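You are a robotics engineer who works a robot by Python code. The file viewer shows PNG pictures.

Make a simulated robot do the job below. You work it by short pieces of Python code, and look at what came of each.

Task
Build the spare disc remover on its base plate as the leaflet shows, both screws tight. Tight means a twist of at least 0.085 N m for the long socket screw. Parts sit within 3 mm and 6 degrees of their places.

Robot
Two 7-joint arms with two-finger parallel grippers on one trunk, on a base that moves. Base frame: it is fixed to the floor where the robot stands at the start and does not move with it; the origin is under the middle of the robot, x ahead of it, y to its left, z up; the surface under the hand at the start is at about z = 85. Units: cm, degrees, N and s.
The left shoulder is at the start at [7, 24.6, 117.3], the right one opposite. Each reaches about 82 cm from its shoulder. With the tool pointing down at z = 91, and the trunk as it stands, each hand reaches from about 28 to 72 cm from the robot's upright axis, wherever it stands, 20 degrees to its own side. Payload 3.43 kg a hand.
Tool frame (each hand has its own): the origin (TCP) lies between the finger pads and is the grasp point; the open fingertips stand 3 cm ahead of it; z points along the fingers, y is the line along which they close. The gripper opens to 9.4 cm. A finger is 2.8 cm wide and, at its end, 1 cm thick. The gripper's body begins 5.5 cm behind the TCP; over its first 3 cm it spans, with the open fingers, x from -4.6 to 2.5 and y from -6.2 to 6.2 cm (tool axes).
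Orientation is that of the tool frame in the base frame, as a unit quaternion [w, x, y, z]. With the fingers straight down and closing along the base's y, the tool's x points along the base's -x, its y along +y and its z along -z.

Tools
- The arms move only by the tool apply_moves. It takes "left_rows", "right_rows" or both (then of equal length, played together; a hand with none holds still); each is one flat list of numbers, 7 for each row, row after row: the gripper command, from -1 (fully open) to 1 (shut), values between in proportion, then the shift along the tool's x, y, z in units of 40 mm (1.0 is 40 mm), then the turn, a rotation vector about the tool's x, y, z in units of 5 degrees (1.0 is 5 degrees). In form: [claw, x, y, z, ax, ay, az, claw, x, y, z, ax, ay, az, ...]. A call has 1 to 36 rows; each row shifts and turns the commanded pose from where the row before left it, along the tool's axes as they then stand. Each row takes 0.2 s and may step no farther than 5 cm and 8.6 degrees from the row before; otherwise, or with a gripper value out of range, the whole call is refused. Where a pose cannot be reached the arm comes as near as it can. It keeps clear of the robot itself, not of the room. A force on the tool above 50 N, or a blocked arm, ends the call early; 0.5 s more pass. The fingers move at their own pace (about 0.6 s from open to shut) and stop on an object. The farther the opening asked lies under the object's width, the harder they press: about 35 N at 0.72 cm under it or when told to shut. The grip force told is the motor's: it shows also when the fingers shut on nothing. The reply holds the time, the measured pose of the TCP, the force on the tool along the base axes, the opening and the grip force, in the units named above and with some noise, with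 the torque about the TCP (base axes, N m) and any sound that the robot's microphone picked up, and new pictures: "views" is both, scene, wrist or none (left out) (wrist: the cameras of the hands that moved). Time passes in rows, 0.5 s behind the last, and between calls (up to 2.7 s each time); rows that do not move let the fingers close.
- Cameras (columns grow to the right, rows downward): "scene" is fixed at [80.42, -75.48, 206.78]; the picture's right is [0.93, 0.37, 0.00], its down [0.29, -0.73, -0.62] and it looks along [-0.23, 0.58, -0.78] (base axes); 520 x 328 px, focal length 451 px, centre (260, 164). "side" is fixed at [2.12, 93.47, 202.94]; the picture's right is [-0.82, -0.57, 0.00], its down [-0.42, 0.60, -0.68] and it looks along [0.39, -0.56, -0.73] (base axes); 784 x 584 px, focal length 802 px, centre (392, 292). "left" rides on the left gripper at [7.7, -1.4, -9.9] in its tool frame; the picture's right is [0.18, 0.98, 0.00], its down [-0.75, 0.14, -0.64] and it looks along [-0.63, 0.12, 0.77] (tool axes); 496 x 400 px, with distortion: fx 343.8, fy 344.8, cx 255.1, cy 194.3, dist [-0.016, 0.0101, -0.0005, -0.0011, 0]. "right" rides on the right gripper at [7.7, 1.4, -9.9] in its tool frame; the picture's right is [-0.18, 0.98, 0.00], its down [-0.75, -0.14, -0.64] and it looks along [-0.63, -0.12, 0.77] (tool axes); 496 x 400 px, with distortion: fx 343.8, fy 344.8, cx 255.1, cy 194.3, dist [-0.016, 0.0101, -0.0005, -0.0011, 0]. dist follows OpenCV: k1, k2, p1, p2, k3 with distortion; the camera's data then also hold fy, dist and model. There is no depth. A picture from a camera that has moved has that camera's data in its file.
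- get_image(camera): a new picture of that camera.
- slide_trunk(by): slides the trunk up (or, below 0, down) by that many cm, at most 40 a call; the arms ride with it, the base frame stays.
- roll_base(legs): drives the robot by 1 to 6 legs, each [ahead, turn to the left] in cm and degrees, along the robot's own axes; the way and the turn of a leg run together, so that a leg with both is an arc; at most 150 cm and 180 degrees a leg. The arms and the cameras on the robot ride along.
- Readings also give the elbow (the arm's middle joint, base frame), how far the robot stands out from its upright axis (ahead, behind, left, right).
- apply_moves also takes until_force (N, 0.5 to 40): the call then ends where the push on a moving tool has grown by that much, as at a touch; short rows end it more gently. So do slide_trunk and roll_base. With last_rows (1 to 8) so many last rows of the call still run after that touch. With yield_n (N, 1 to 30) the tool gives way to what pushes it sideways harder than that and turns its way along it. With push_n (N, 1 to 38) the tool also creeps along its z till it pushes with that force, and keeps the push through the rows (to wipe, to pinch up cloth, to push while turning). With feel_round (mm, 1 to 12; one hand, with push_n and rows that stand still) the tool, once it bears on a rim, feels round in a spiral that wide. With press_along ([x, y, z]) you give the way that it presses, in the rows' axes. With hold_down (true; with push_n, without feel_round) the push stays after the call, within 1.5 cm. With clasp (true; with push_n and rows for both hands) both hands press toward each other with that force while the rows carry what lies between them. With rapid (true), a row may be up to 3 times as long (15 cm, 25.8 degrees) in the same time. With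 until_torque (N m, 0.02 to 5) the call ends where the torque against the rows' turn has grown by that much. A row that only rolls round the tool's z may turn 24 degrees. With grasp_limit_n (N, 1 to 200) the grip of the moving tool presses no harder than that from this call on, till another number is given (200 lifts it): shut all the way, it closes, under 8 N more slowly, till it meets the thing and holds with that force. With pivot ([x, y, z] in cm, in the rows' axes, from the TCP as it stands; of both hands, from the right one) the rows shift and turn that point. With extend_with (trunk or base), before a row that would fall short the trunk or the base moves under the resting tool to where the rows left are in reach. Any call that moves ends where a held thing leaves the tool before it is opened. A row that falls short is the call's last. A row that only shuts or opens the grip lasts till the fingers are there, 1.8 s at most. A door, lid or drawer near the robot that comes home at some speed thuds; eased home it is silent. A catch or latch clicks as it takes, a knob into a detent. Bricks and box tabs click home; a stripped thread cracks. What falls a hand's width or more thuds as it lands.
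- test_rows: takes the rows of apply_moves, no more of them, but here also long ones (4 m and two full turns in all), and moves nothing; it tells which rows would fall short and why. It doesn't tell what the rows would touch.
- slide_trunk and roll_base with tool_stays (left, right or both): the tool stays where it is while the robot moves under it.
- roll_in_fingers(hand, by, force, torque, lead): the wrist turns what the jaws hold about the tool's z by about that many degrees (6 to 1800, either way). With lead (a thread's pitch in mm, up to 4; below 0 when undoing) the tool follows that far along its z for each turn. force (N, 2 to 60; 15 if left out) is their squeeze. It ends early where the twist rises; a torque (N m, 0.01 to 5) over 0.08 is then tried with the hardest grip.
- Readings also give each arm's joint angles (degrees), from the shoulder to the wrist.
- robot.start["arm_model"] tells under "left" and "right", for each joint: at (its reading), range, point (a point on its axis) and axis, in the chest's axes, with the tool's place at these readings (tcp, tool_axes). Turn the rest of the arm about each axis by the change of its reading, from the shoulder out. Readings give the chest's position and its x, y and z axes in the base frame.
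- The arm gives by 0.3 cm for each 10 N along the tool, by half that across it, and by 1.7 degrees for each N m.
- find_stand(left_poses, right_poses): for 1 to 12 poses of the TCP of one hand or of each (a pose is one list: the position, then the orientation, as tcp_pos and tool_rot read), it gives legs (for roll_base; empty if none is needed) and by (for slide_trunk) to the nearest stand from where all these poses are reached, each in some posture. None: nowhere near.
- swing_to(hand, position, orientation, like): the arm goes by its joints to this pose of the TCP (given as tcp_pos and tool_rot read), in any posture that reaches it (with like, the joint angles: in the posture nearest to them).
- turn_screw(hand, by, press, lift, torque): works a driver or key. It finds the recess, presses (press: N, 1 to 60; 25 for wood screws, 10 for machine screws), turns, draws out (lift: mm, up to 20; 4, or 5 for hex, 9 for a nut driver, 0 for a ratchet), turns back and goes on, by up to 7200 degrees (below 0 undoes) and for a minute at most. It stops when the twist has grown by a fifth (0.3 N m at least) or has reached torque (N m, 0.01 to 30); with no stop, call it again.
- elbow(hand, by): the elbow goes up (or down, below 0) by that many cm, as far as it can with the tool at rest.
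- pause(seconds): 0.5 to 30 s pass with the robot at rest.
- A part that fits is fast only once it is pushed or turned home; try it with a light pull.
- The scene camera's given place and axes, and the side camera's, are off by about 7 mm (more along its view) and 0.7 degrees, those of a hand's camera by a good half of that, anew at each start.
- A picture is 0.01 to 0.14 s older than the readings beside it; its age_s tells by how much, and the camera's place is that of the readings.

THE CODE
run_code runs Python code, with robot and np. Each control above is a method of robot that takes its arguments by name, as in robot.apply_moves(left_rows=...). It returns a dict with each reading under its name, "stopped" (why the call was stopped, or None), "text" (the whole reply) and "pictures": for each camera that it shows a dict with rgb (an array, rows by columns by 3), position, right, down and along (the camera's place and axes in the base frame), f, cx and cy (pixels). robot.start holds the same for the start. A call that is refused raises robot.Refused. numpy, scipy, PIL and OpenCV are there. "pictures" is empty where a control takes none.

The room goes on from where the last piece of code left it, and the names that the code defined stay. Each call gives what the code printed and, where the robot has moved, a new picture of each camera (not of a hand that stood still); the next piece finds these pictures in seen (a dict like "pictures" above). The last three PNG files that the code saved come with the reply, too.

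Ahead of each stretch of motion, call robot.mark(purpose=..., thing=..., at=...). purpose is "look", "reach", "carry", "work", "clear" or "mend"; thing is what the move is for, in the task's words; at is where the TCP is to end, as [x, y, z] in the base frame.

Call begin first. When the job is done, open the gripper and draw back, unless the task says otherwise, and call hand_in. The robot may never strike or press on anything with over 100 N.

Request:
begin()

```text
The code runs in /workdir/runs/start0.
time_s: 0.0
left_tcp_pos: [46.84, 35.33, 112.76]
left_tool_rot: [0.001, 0.001, 1.0, 0.001]
left_force: [0.2, -0.3, -0.5]
left_torque: [-0.03, -0.03, -0.02]
left_gripper_width: 9.41
left_grip_force: 0.2
left_joint angles: [163.8, -2.7, -19.0, 102.6, 29.4, -74.3, -0.8]
left_elbow: [17.93, 24.4, 144.2]
right_tcp_pos: [48.61, -9.62, 121.39]
right_tool_rot: [0.0, 0.0, 1.0, 0.0]
right_force: [-1.1, -0.4, 0.5]
right_torque: [-0.02, -0.01, -0.02]
right_gripper_width: 9.43
right_grip_force: 0.2
right_joint angles: [158.4, 7.9, 33.5, 85.8, 10.9, -96.2, 62.0]
right_elbow: [19.95, -27.09, 143.19]
trunk travel left (down, up): [-75.3, 8.7]
robot x, y, heading: [-0.07, 0.19, 0.2]
stands out: [54.4, 27.2, 41.5, 34.0]
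chest position: [0.05, 0.05, 117.27]
chest axes: [[1.0, 0.0, -0.0001], [0.0, 1.0, -0.0001], [0.0001, 0.0001, 1.0]]
at 0 s; pictures: scene, right, left, side
```

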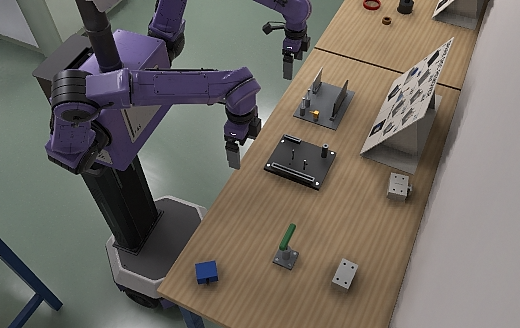

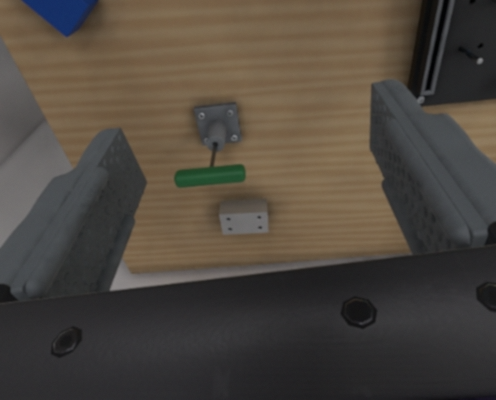

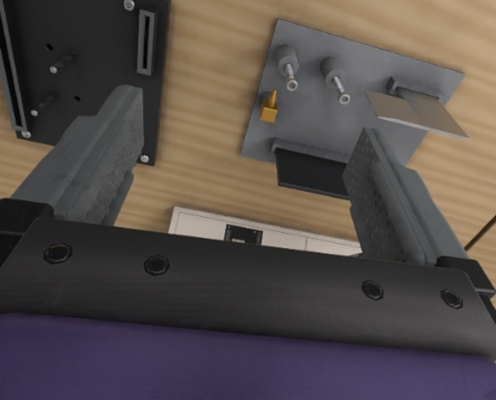

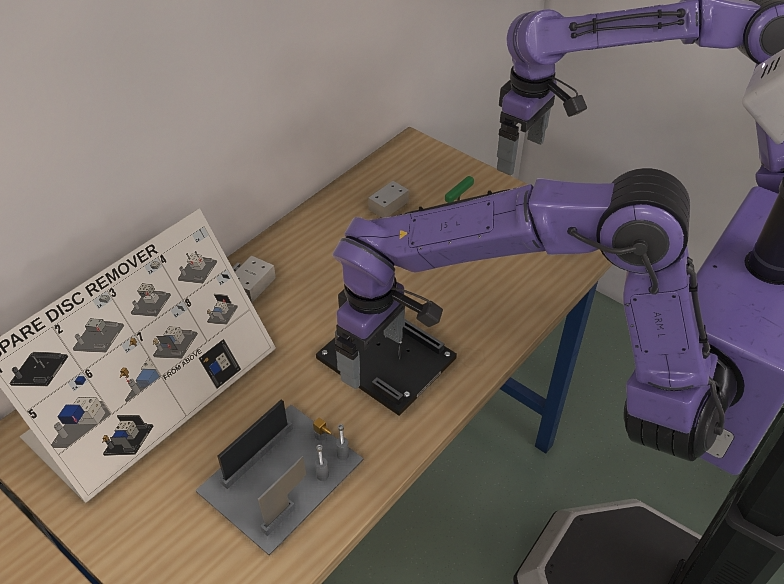

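```python
from PIL import Image
import cv2
print(robot.start.keys())
P=robot.start['pictures']
for k,v in P.items():
    print(k,{a:(b if a!='rgb' else b.shape) for a,b in v.items()})
print(robot.start['arm_model'])
def crop(img,box,s,name):
    im=Image.fromarray(np.asarray(img).astype(np.uint8)).crop(box)
    im=im.resize((int(im.width*s),int(im.height*s)),Image.LANCZOS); im.save(name)
crop(P['side']['rgb'],(0,195,290,515),4,'a.png')
crop(P['scene']['rgb'],(180,30,470,310),4,'b.png')
```

```text
dict_keys(['stopped', 'text', 'time_s', 'left_tcp_pos', 'left_tool_rot', 'left_force', 'left_torque', 'left_gripper_width', 'left_grip_force', 'left_joint angles', 'left_elbow', 'right_tcp_pos', 'right_tool_rot', 'right_force', 'right_torque', 'right_gripper_width', 'right_grip_force', 'right_joint angles', 'right_elbow', 'trunk travel left (down, up)', 'robot x, y, heading', 'stands out', 'chest position', 'chest axes', 'pictures', 'arm_model'])
scene {'position': array([ 80.42, -75.48, 206.78]), 'right': array([0.9281, 0.3723, 0.    ]), 'down': array([ 0.2914, -0.7265, -0.6223]), 'along': array([-0.2317,  0.5775, -0.7828]), 'f': 450.6, 'cx': 260.0, 'cy': 164.0, 'age_s': 0.065, 'rgb': (328, 520, 3)}
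right {'position': array([ 40.73,  -8.06, 131.38]), 'right': array([1.850e-01, 9.827e-01, 4.000e-04]), 'down': array([ 0.7528, -0.1419,  0.6427]), 'along': array([ 0.6317, -0.1186, -0.7661]), 'f': 343.8, 'cx': 255.1, 'cy': 194.3, 'fy': 344.8, 'dist': array([-0.016 ,  0.0101, -0.0005, -0.0011,  0.    ]), 'model': 'radial', 'age_s': 0.082, 'rgb': (400, 496, 3)}
left {'position': array([ 39.19,  33.62, 122.62]), 'right': array([-0.1834,  0.983 ,  0.    ]), 'down': array([0.7529, 0.1405, 0.643 ]), 'along': array([ 0.632 ,  0.118 , -0.7659]), 'f': 343.8, 'cx': 255.1, 'cy': 194.3, 'fy': 344.8, 'dist': array([-0.016 ,  0.0101, -0.0005, -0.0011,  0.    ]), 'model': 'radial', 'age_s': 0.064, 'rgb': (400, 496, 3)}
side {'position': array([  2.12,  93.47, 202.94]), 'right': array([-0.8184, -0.5746,  0.    ]), 'down': array([-0.4215,  0.6003, -0.6796]), 'along': array([ 0.3905, -0.5562, -0.7335]), 'f': 802.3, 'cx': 392.0, 'cy': 292.0, 'age_s': 0.085, 'rgb': (584, 784, 3)}
{'left': {'at': [163.8, -2.73, -19.0, 102.64, 29.4, -74.29, -0.83], 'range': [[-66.0, 170.0], [-23.0, 147.0], [-147.0, 147.0], [2.0, 144.0], [-164.0, 164.0], [-164.0, 164.0], [-172.0, 172.0]], 'point': [[6.98, 17.7, 0.01], [6.98, 24.62, 0.01], [9.4, 24.21, 8.34], [17.76, 24.21, 27.04], [28.03, 27.79, 24.81], [46.89, 35.24, 14.52], [46.89, 35.24, 9.02]], 'axis': [[0.0, -1.0, -0.0001], [-0.9603, 0.0, 0.2789], [-0.2786, 0.0477, -0.9592], [-0.3001, 0.9444, 0.1341], [-0.8293, -0.3278, 0.4527], [0.012, -0.866, 0.5], [-0.0006, -0.0002, 1.0]], 'slides': [False, False, False, False, False, False, False], 'tcp': [46.9, 35.25, -4.48], 'tool_axes': [[-1.0, 0.0002, -0.0006], [0.0002, 1.0, 0.0002], [0.0006, 0.0002, -1.0]]}, 'right': {'at': [158.42, 7.85, 33.48, 85.76, 10.87, -96.24, 62.04], 'range': [[-66.0, 170.0], [-23.0, 147.0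], [-147.0, 147.0], [2.0, 144.0], [-164.0, 164.0], [-164.0, 164.0], [-172.0, 172.0]], 'point': [[6.98, -17.71, 0.01], [6.98, -24.64, 0.01], [10.15, -25.82, 8.01], [19.91, -26.97, 25.98], [29.68, -21.77, 26.96], [48.51, -9.61, 23.14], [48.52, -9.61, 17.64]], 'axis': [[0.0, -1.0, -0.0001], [0.9299, 0.0, -0.3677], [0.3643, -0.1367, 0.9212], [-0.4711, 0.8262, 0.3089], [0.8281, 0.5349, -0.1678], [0.7652, -0.4062, -0.4994], [0.001, 0.0001, -1.0]], 'slides': [False, False, False, False, False, False, False], 'tcp': [48.53, -9.6, 4.14], 'tool_axes': [[-1.0, 0.0004, -0.001], [0.0004, 1.0, 0.0001], [0.001, 0.0001, -1.0]]}}
at 0 s; pictures: a.png, b.png
```

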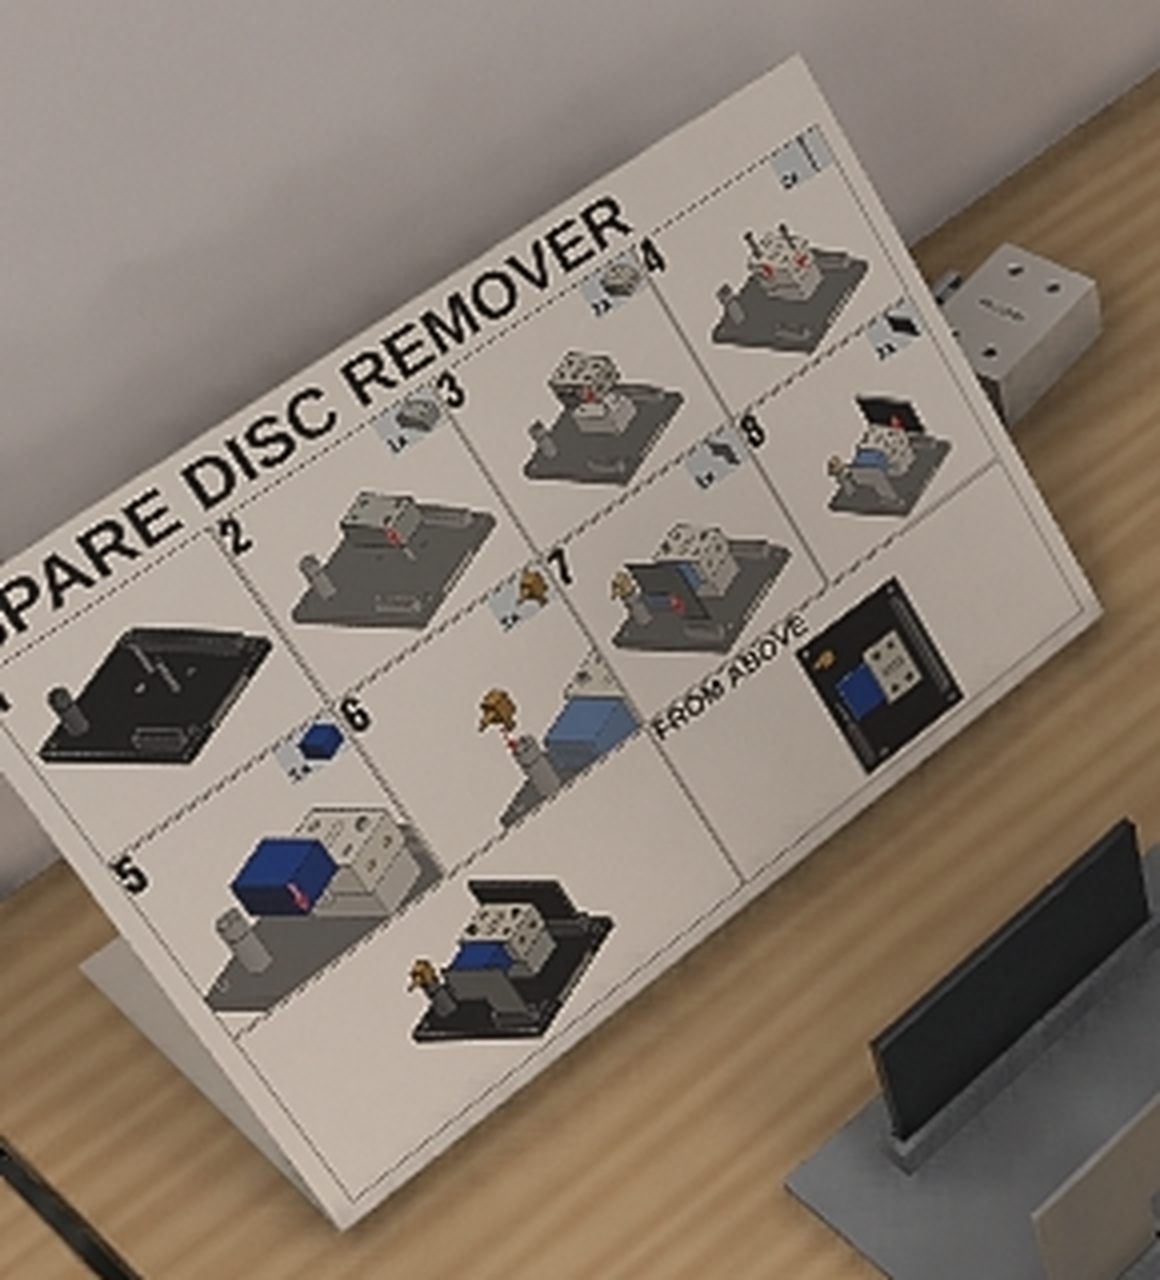

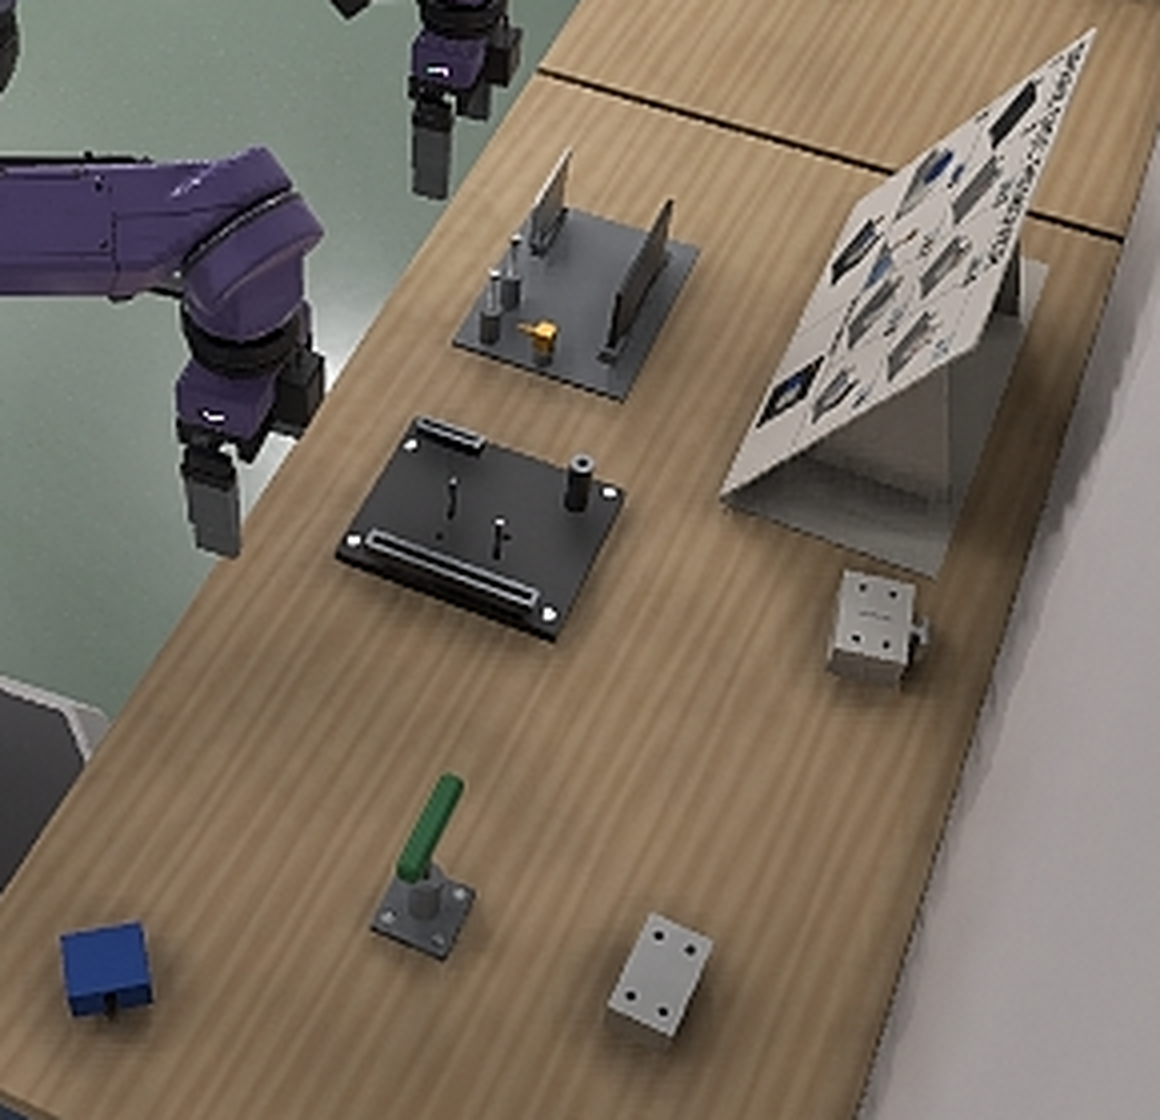

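```python
def grab(cam,n=8):
    ims=[];last=None
    for i in range(n):
        r=robot.get_image(camera=cam); p=r['pictures'][cam]; ims.append(p['rgb'].astype(np.float32)); last=p
    d=dict(last); d['rgb']=np.mean(ims,0); d['all']=ims
    return d
S0={c:grab(c,12) for c in ['side','scene','left','right']}
print(np.std(np.array(S0['side']['all']),0).mean())
def ray(p,u,v):
    fx=p['f'];fy=p.get('fy',fx)
    if 'dist' in p:
        K=np.array([[fx,0,p['cx']],[0,fy,p['cy']],[0,0,1.]])
        x,y=cv2.undistortPoints(np.array([[[u,v]]],float),K,np.array(p['dist']))[0,0]
    else:
        x=(u-p['cx'])/fx;y=(v-p['cy'])/fy
    d=np.array(p['along'])+x*np.array(p['right'])+y*np.array(p['down'])
    return np.array(p['position'],float),d/np.linalg.norm(d)
def atz(p,u,v,z):
    o,d=ray(p,u,v); return o+d*(z-o[2])/d[2]
def proj(p,X):
    X=np.atleast_2d(np.array(X,float))-np.array(p['position'])
    x=X@np.array(p['right']);y=X@np.array(p['down']);z=X@np.array(p['along'])
    x=x/z;y=y/z
    if 'dist' in p:
        k1,k2,p1,p2,k3=p['dist'];r2=x*x+y*y;f=1+k1*r2+k2*r2**2+k3*r2**3
        x,y=x*f+2*p1*x*y+p2*(r2+2*x*x),y*f+p1*(r2+2*y*y)+2*p2*x*y
    return np.stack([p['cx']+p['f']*x,p['cy']+p.get('fy',p['f'])*y],1)
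def tri(obs):
    A=np.zeros((3,3));b=np.zeros(3)
    for p,u,v in obs:
        o,d=ray(p,u,v);M=np.eye(3)-np.outer(d,d);A+=M;b+=M@o
    X=np.linalg.solve(A,b)
    return X,[np.round(proj(p,X)[0]-[u,v],1) for p,u,v in obs]
src=np.float32([[800/4,195+55/4],[1103/4,195+610/4],[343/4,195+1230/4],[-25,346]])
dst=np.float32([[1500,0],[1500,1050],[0,1050],[0,0]])
H=cv2.getPerspectiveTransform(src,dst)
w=cv2.warpPerspective(S0['side']['rgb'],H,(1500,1050),flags=cv2.INTER_LANCZOS4)
Image.fromarray(np.clip(w*1.3,0,255).astype(np.uint8)).save('a.png')
crop(S0['left']['rgb']*1.0,(0,0,496,260),3,'b.png')
crop(S0['right']['rgb']*1.0,(0,0,496,280),3,'c.png')
print(robot.get_image(camera='side')['text'])
```

```text
0.75858796
taken
at 0 s; pictures: a.png, b.png, c.png
```

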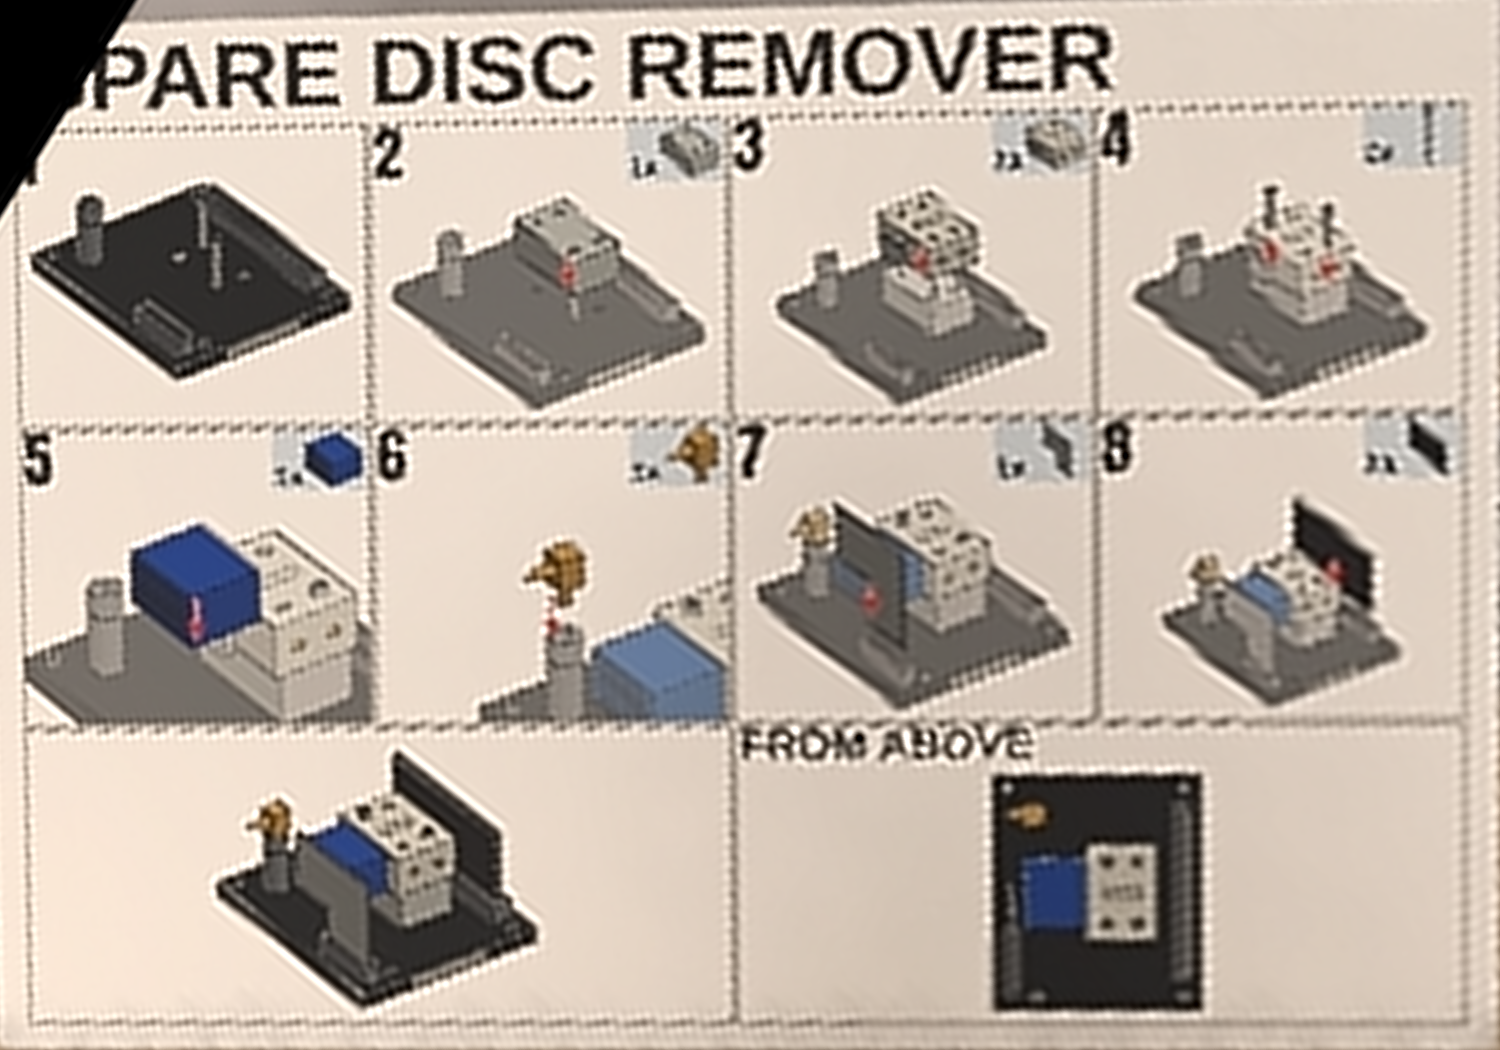

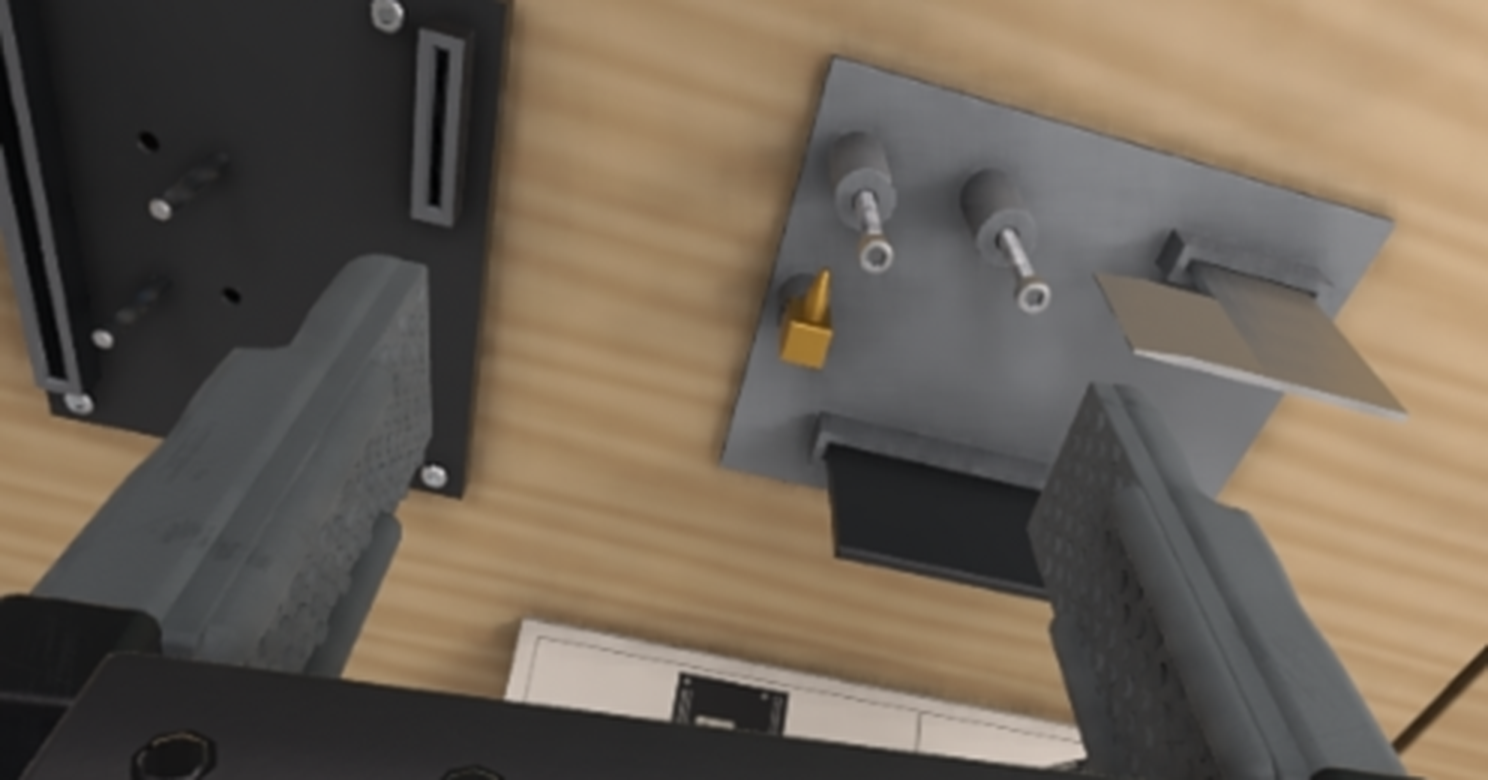

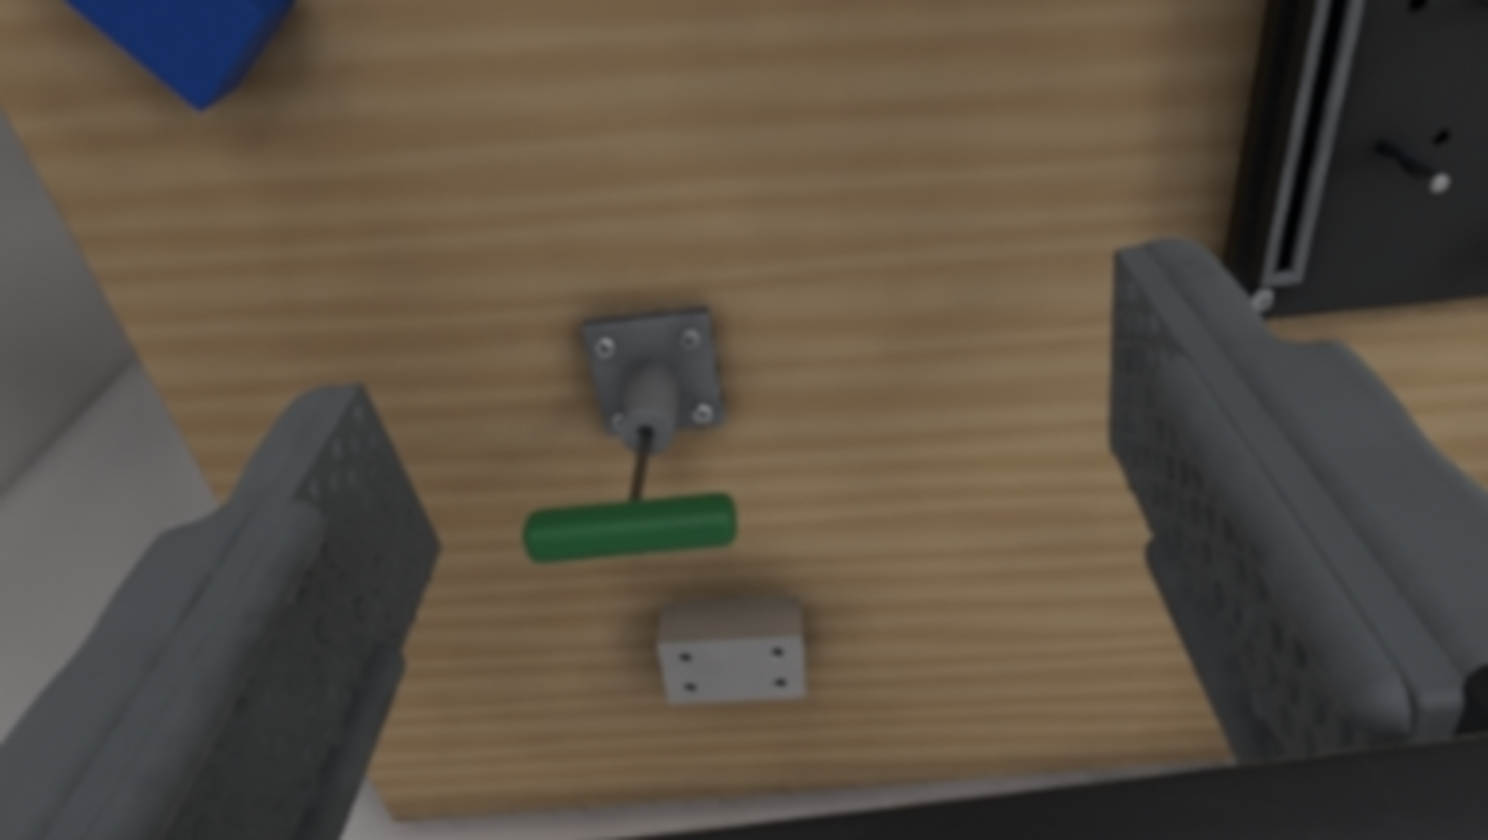

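```python
from PIL import ImageDraw
def zoom(p,box,s,gain=1.0,gamma=1.0,grid=10,pts=None):
    a=np.asarray(p['rgb'] if isinstance(p,dict) else p,np.float32)
    a=np.clip(255*(a*gain/255)**gamma,0,255).astype(np.uint8)
    im=Image.fromarray(a).crop(box); im=im.resize((int(im.width*s),int(im.height*s)),Image.BICUBIC)
    d=ImageDraw.Draw(im)
    if grid:
        for u in range((box[0]//grid+1)*grid,box[2],grid):
            x=(u-box[0]+.5)*s; d.line([(x,0),(x,8)],fill=(255,255,0)); d.text((x+2,8),str(u),fill=(255,255,0))
        for v in range((box[1]//grid+1)*grid,box[3],grid):
            y=(v-box[1]+.5)*s; d.line([(0,y),(8,y)],fill=(255,255,0)); d.text((10,y-5),str(v),fill=(255,255,0))
    if pts is not None:
        for u,v in pts:
            x=(u-box[0]+.5)*s;y=(v-box[1]+.5)*s
            d.line([(x-5,y),(x+5,y)],fill=(255,0,0));d.line([(x,y-5),(x,y+5)],fill=(255,0,0))
    return im
def tile(ims,name,cols=None):
    cols=cols or len(ims); w=max(i.width for i in ims);h=max(i.height for i in ims)
    rows=(len(ims)+cols-1)//cols
    o=Image.new('RGB',(w*cols,h*rows))
    for k,i in enumerate(ims): o.paste(i,((k%cols)*w,(k//cols)*h))
    o.save(name)
tile([zoom(S0['scene'],(375,160,425,210),10),zoom(S0['scene'],(320,250,370,300),10),zoom(S0['scene'],(182,248,232,298),10,gamma=.7),
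      zoom(S0['side'],(225,245,285,305),8.3),zoom(S0['side'],(360,170,420,230),8.3),zoom(S0['scene'],(262,220,312,270),10)],'a.png',3)
zoom(S0['side'],(190,385,375,560),6,gamma=.8).save('b.png')
zoom(S0['side'],(305,300,465,425),7,gamma=.6).save('c.png')
```

```text
at 0 s; pictures: a.png, b.png, c.png
```

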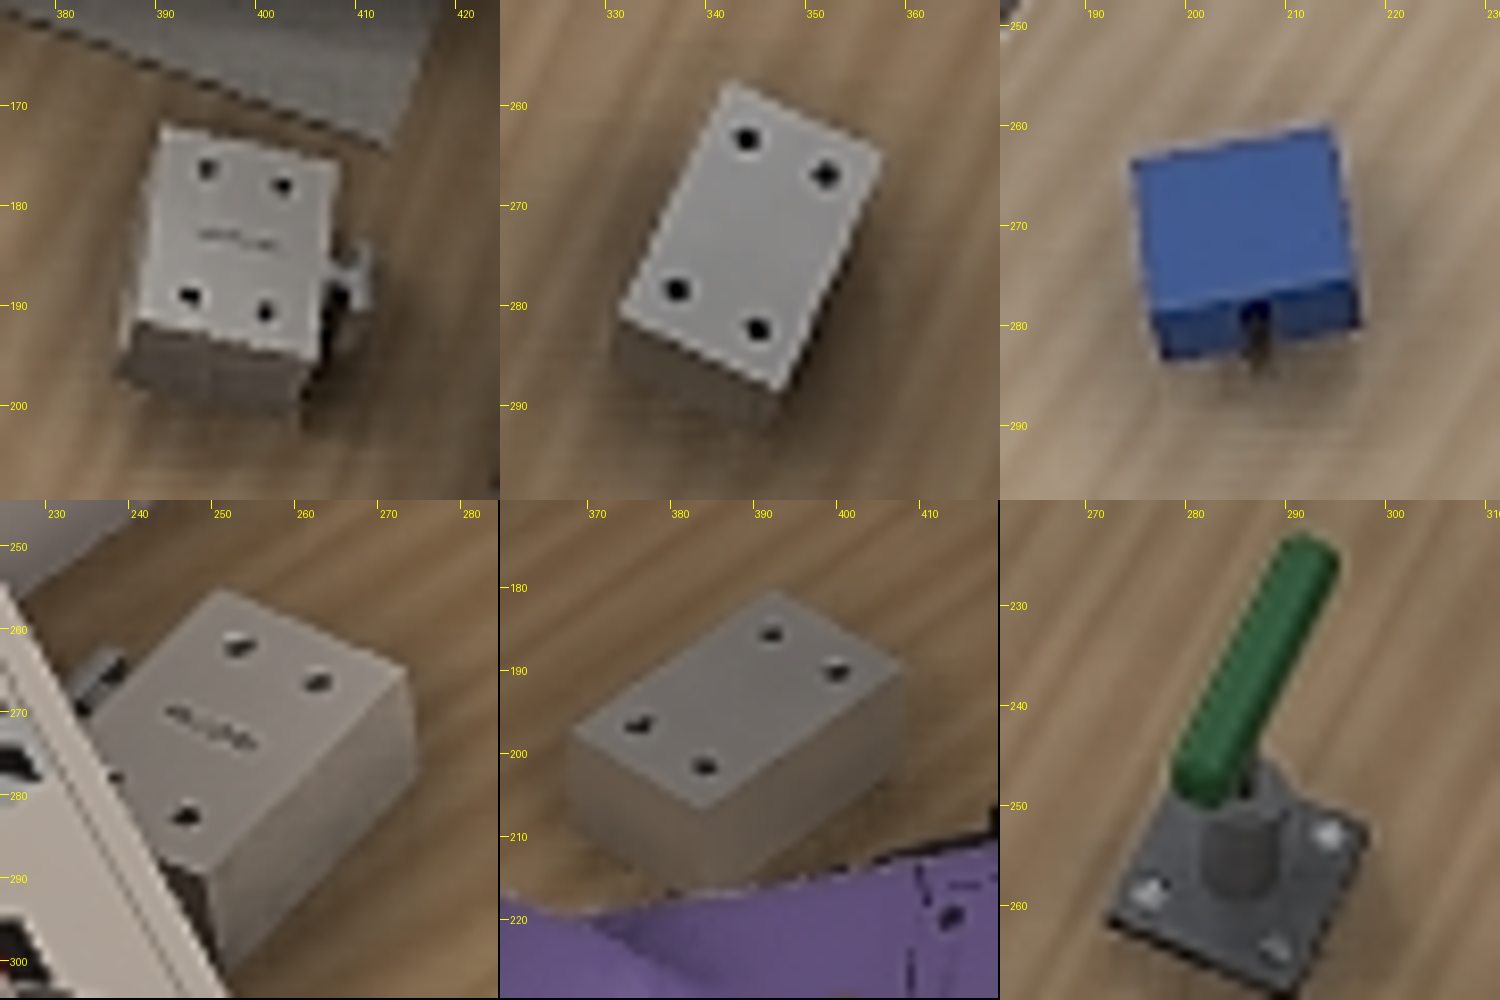

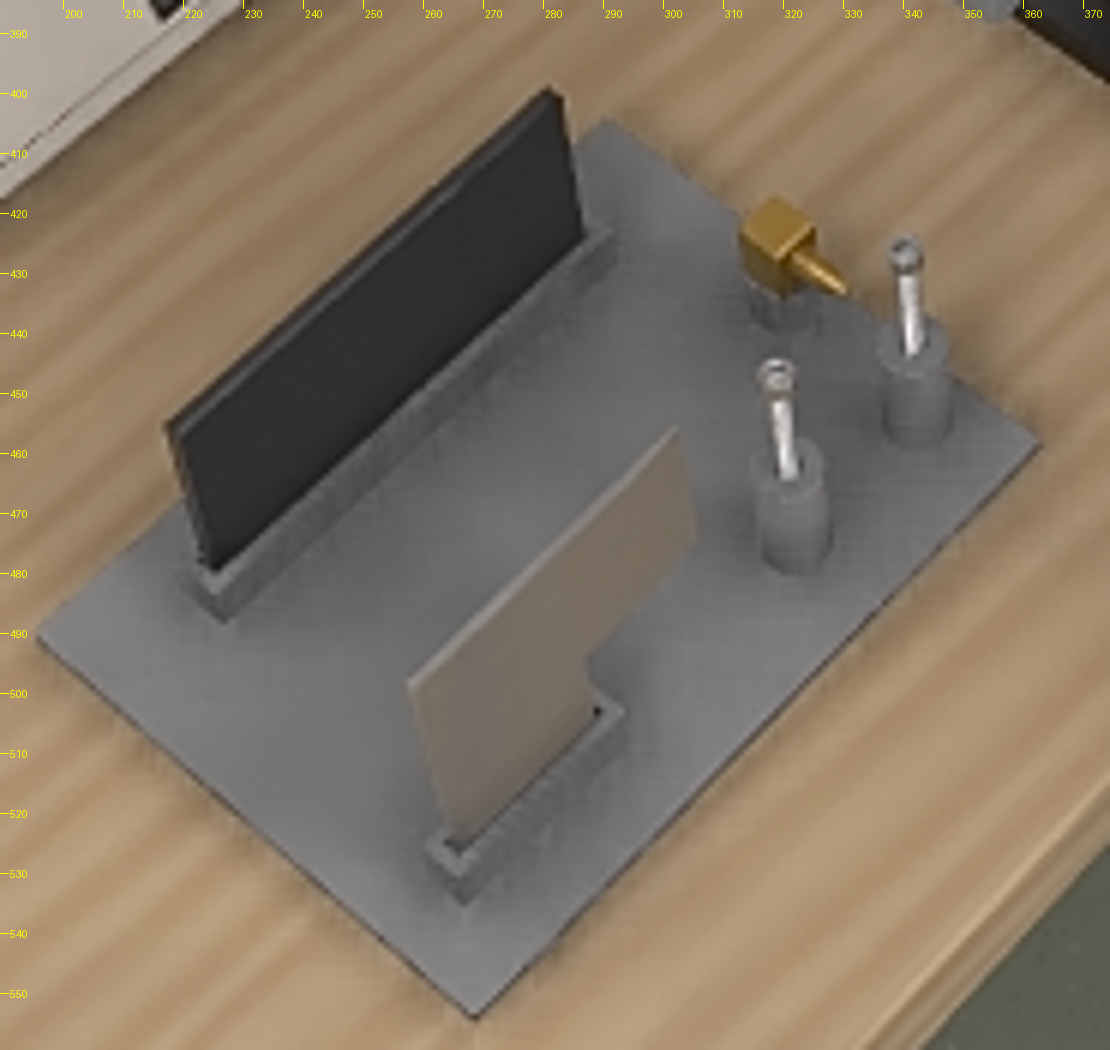

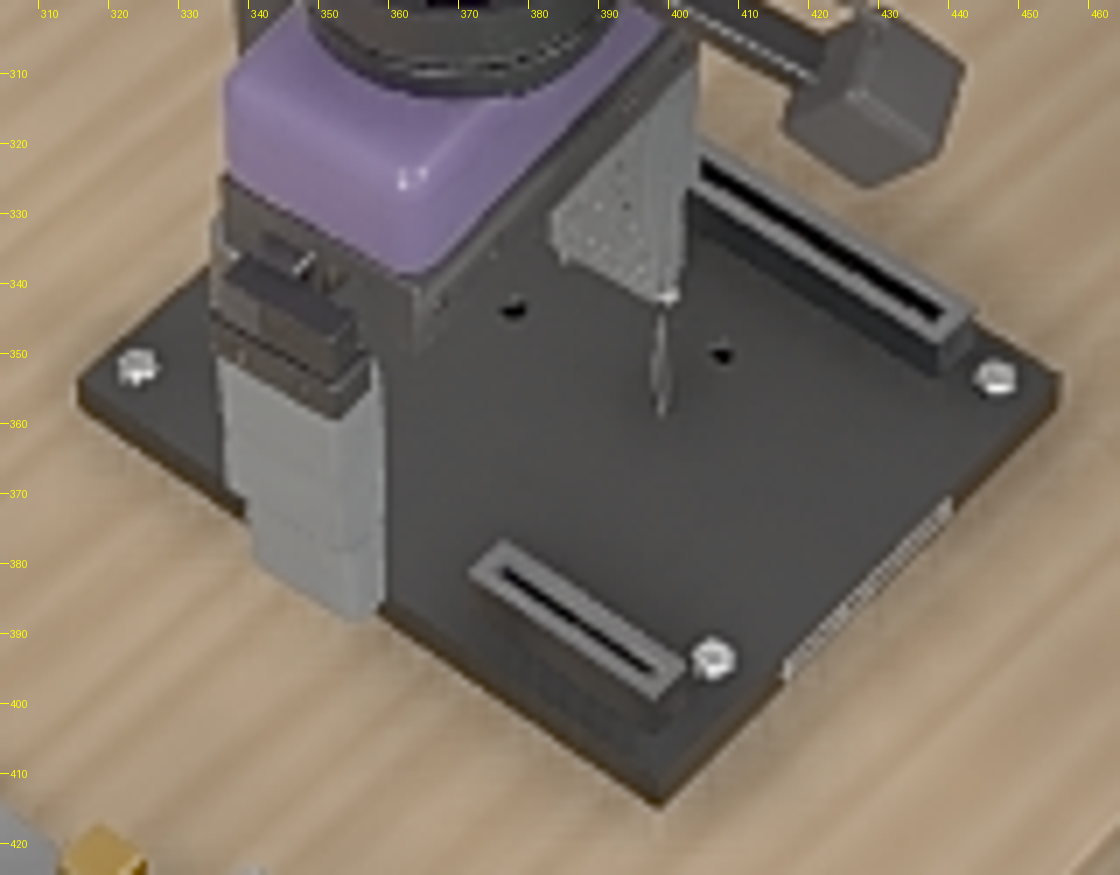

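```python
zoom(S0['scene'],(255,60,365,195),9,gamma=.7).save('a.png')
zoom(S0['left'],(0,0,180,175),6,gamma=.6).save('b.png')
zoom(S0['left'],(235,10,475,205),5,gamma=.8).save('c.png')
```

```text
at 0 s; pictures: a.png, b.png, c.png
```

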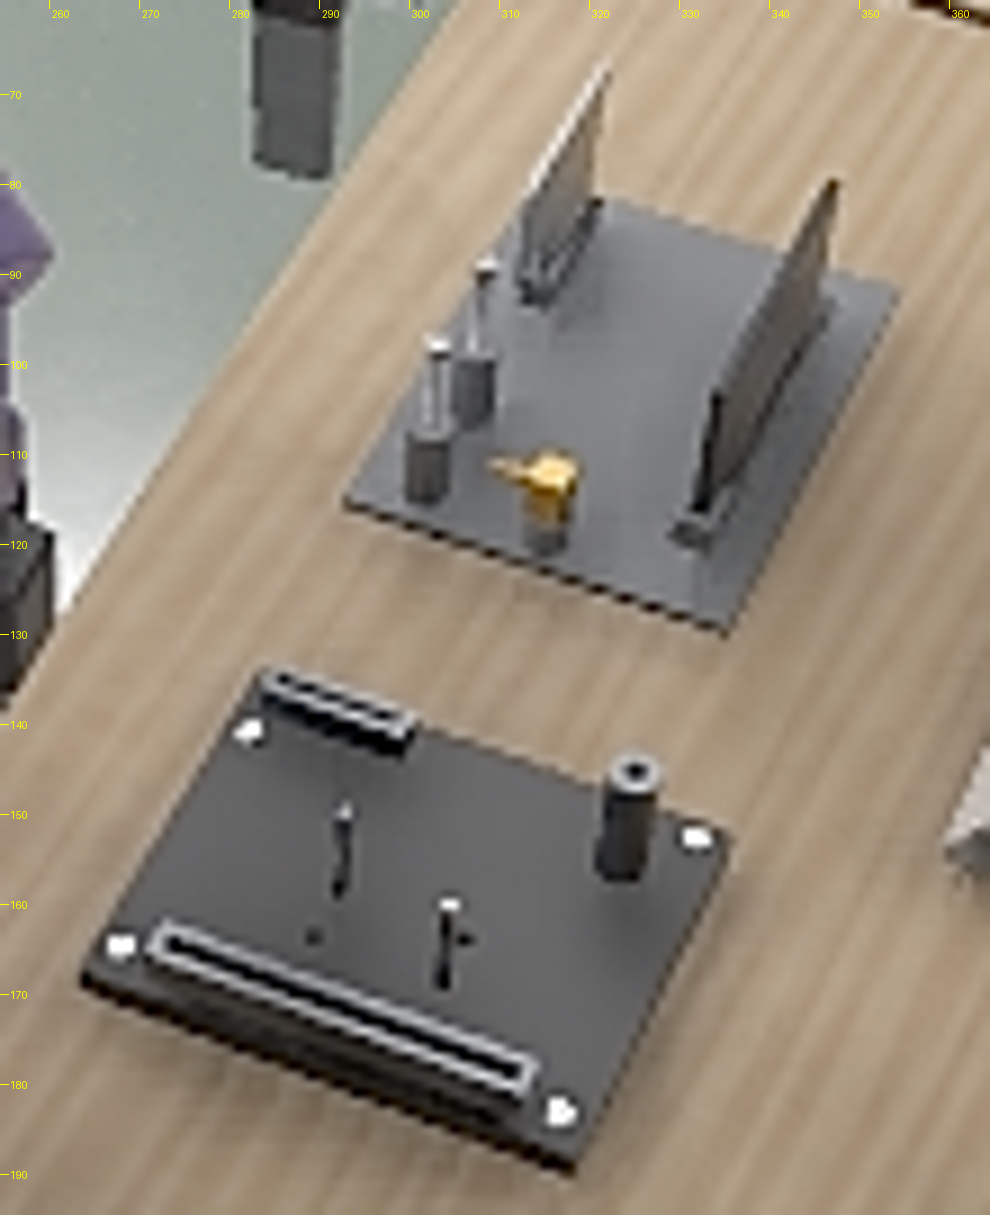

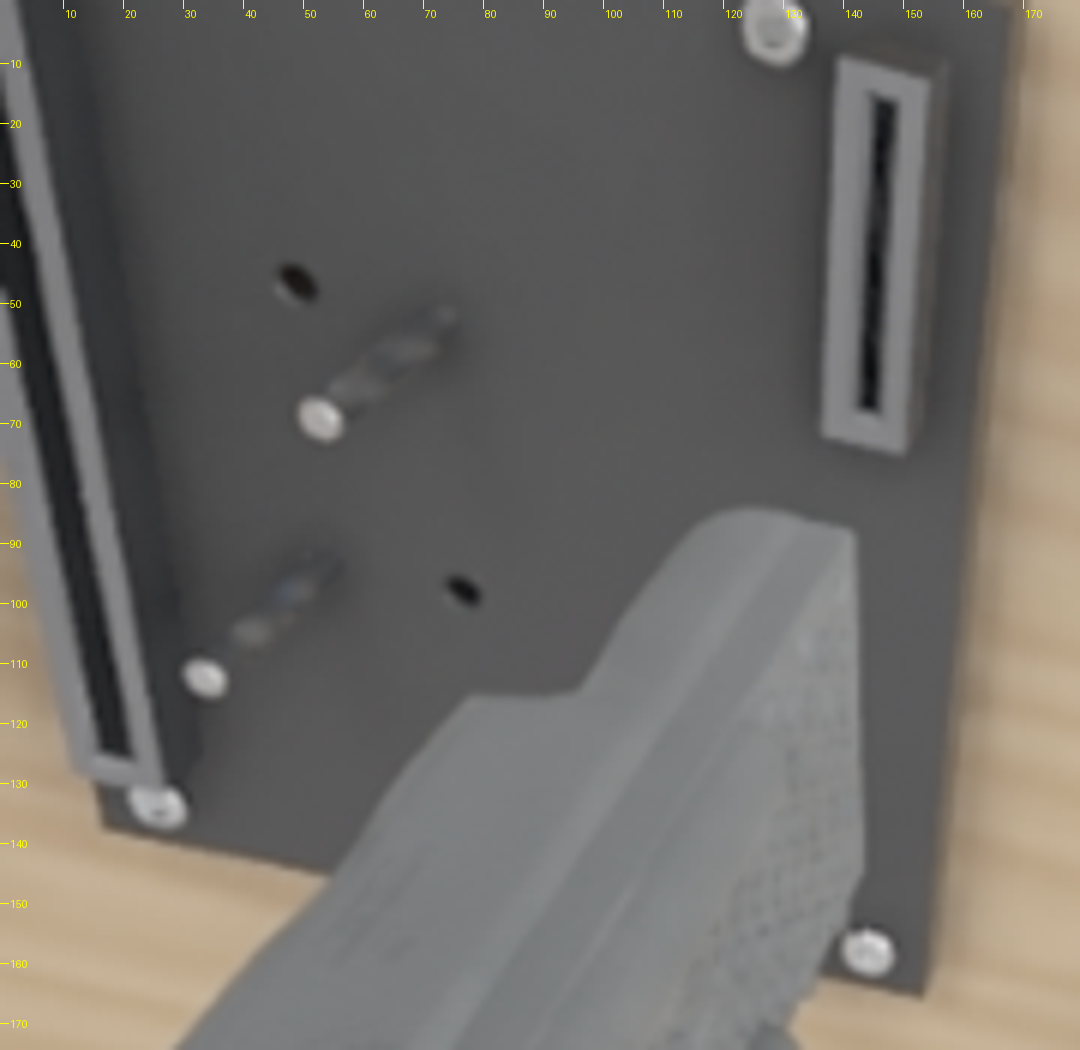

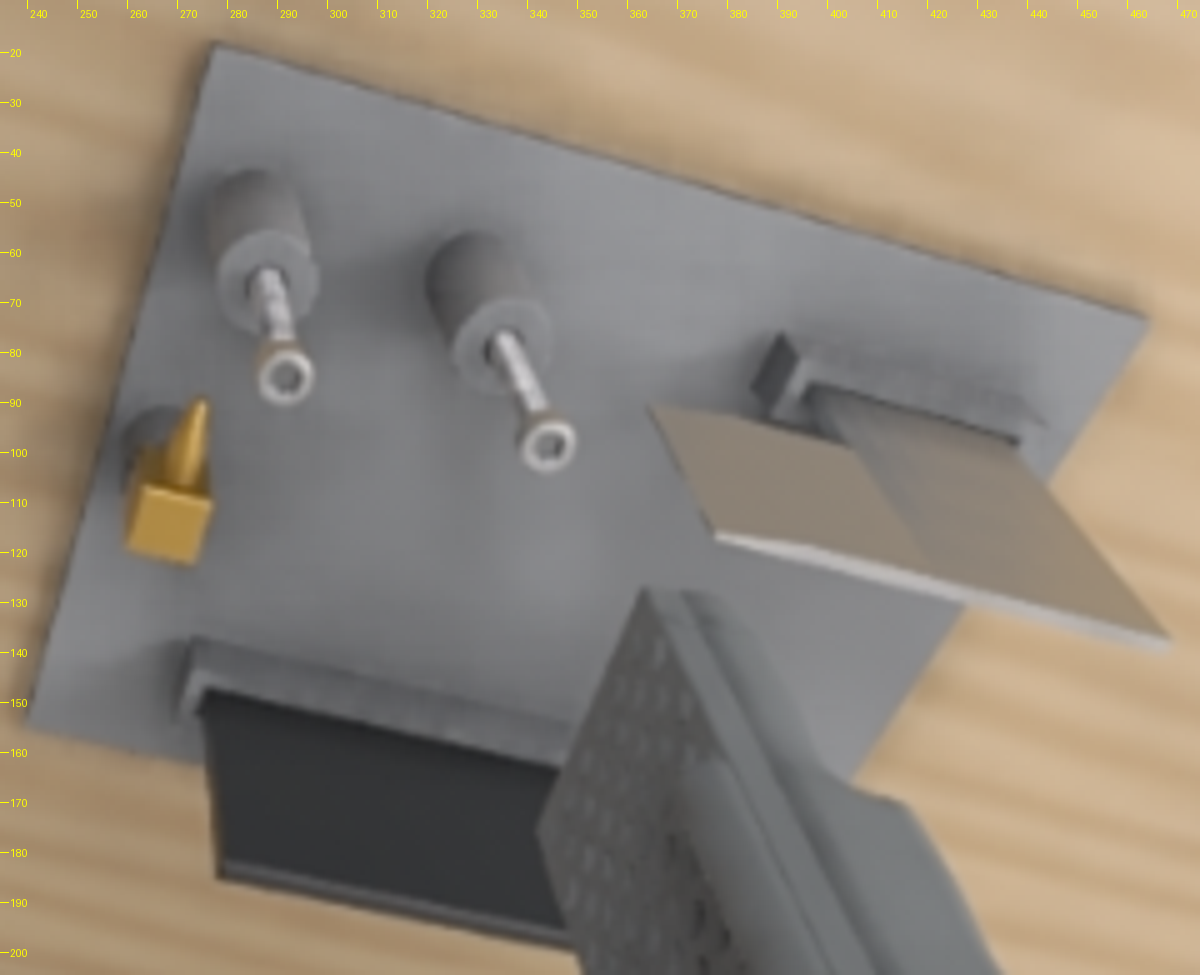

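```python
from scipy.spatial.transform import Rotation as Ro
from scipy.optimize import least_squares
np.set_printoptions(precision=2,suppress=True,linewidth=160)
rs=[robot.get_image(camera='left') for i in range(6)]
print(rs[0].keys())
for r in rs: print(r['pictures']['left']['position'],r['pictures']['left']['along']*100)
zoom(S0['right'],(160,90,290,245),7,gamma=.7).save('a.png')
zoom(S0['right'],(400,0,496,120),7,gamma=.6).save('b.png')
zoom(S0['side'],(420,160,500,220),10,gamma=.7).save('c.png')
```

```text
dict_keys(['stopped', 'text', 'taken', 'pictures'])
[ 39.19  33.62 122.62] [ 63.2   11.8  -76.59]
[ 39.19  33.62 122.62] [ 63.2   11.8  -76.59]
[ 39.19  33.62 122.62] [ 63.2   11.8  -76.59]
[ 39.19  33.62 122.62] [ 63.2   11.8  -76.59]
[ 39.19  33.62 122.62] [ 63.2   11.8  -76.59]
[ 39.19  33.62 122.62] [ 63.2   11.8  -76.59]
at 0 s; pictures: a.png, b.png, c.png
```

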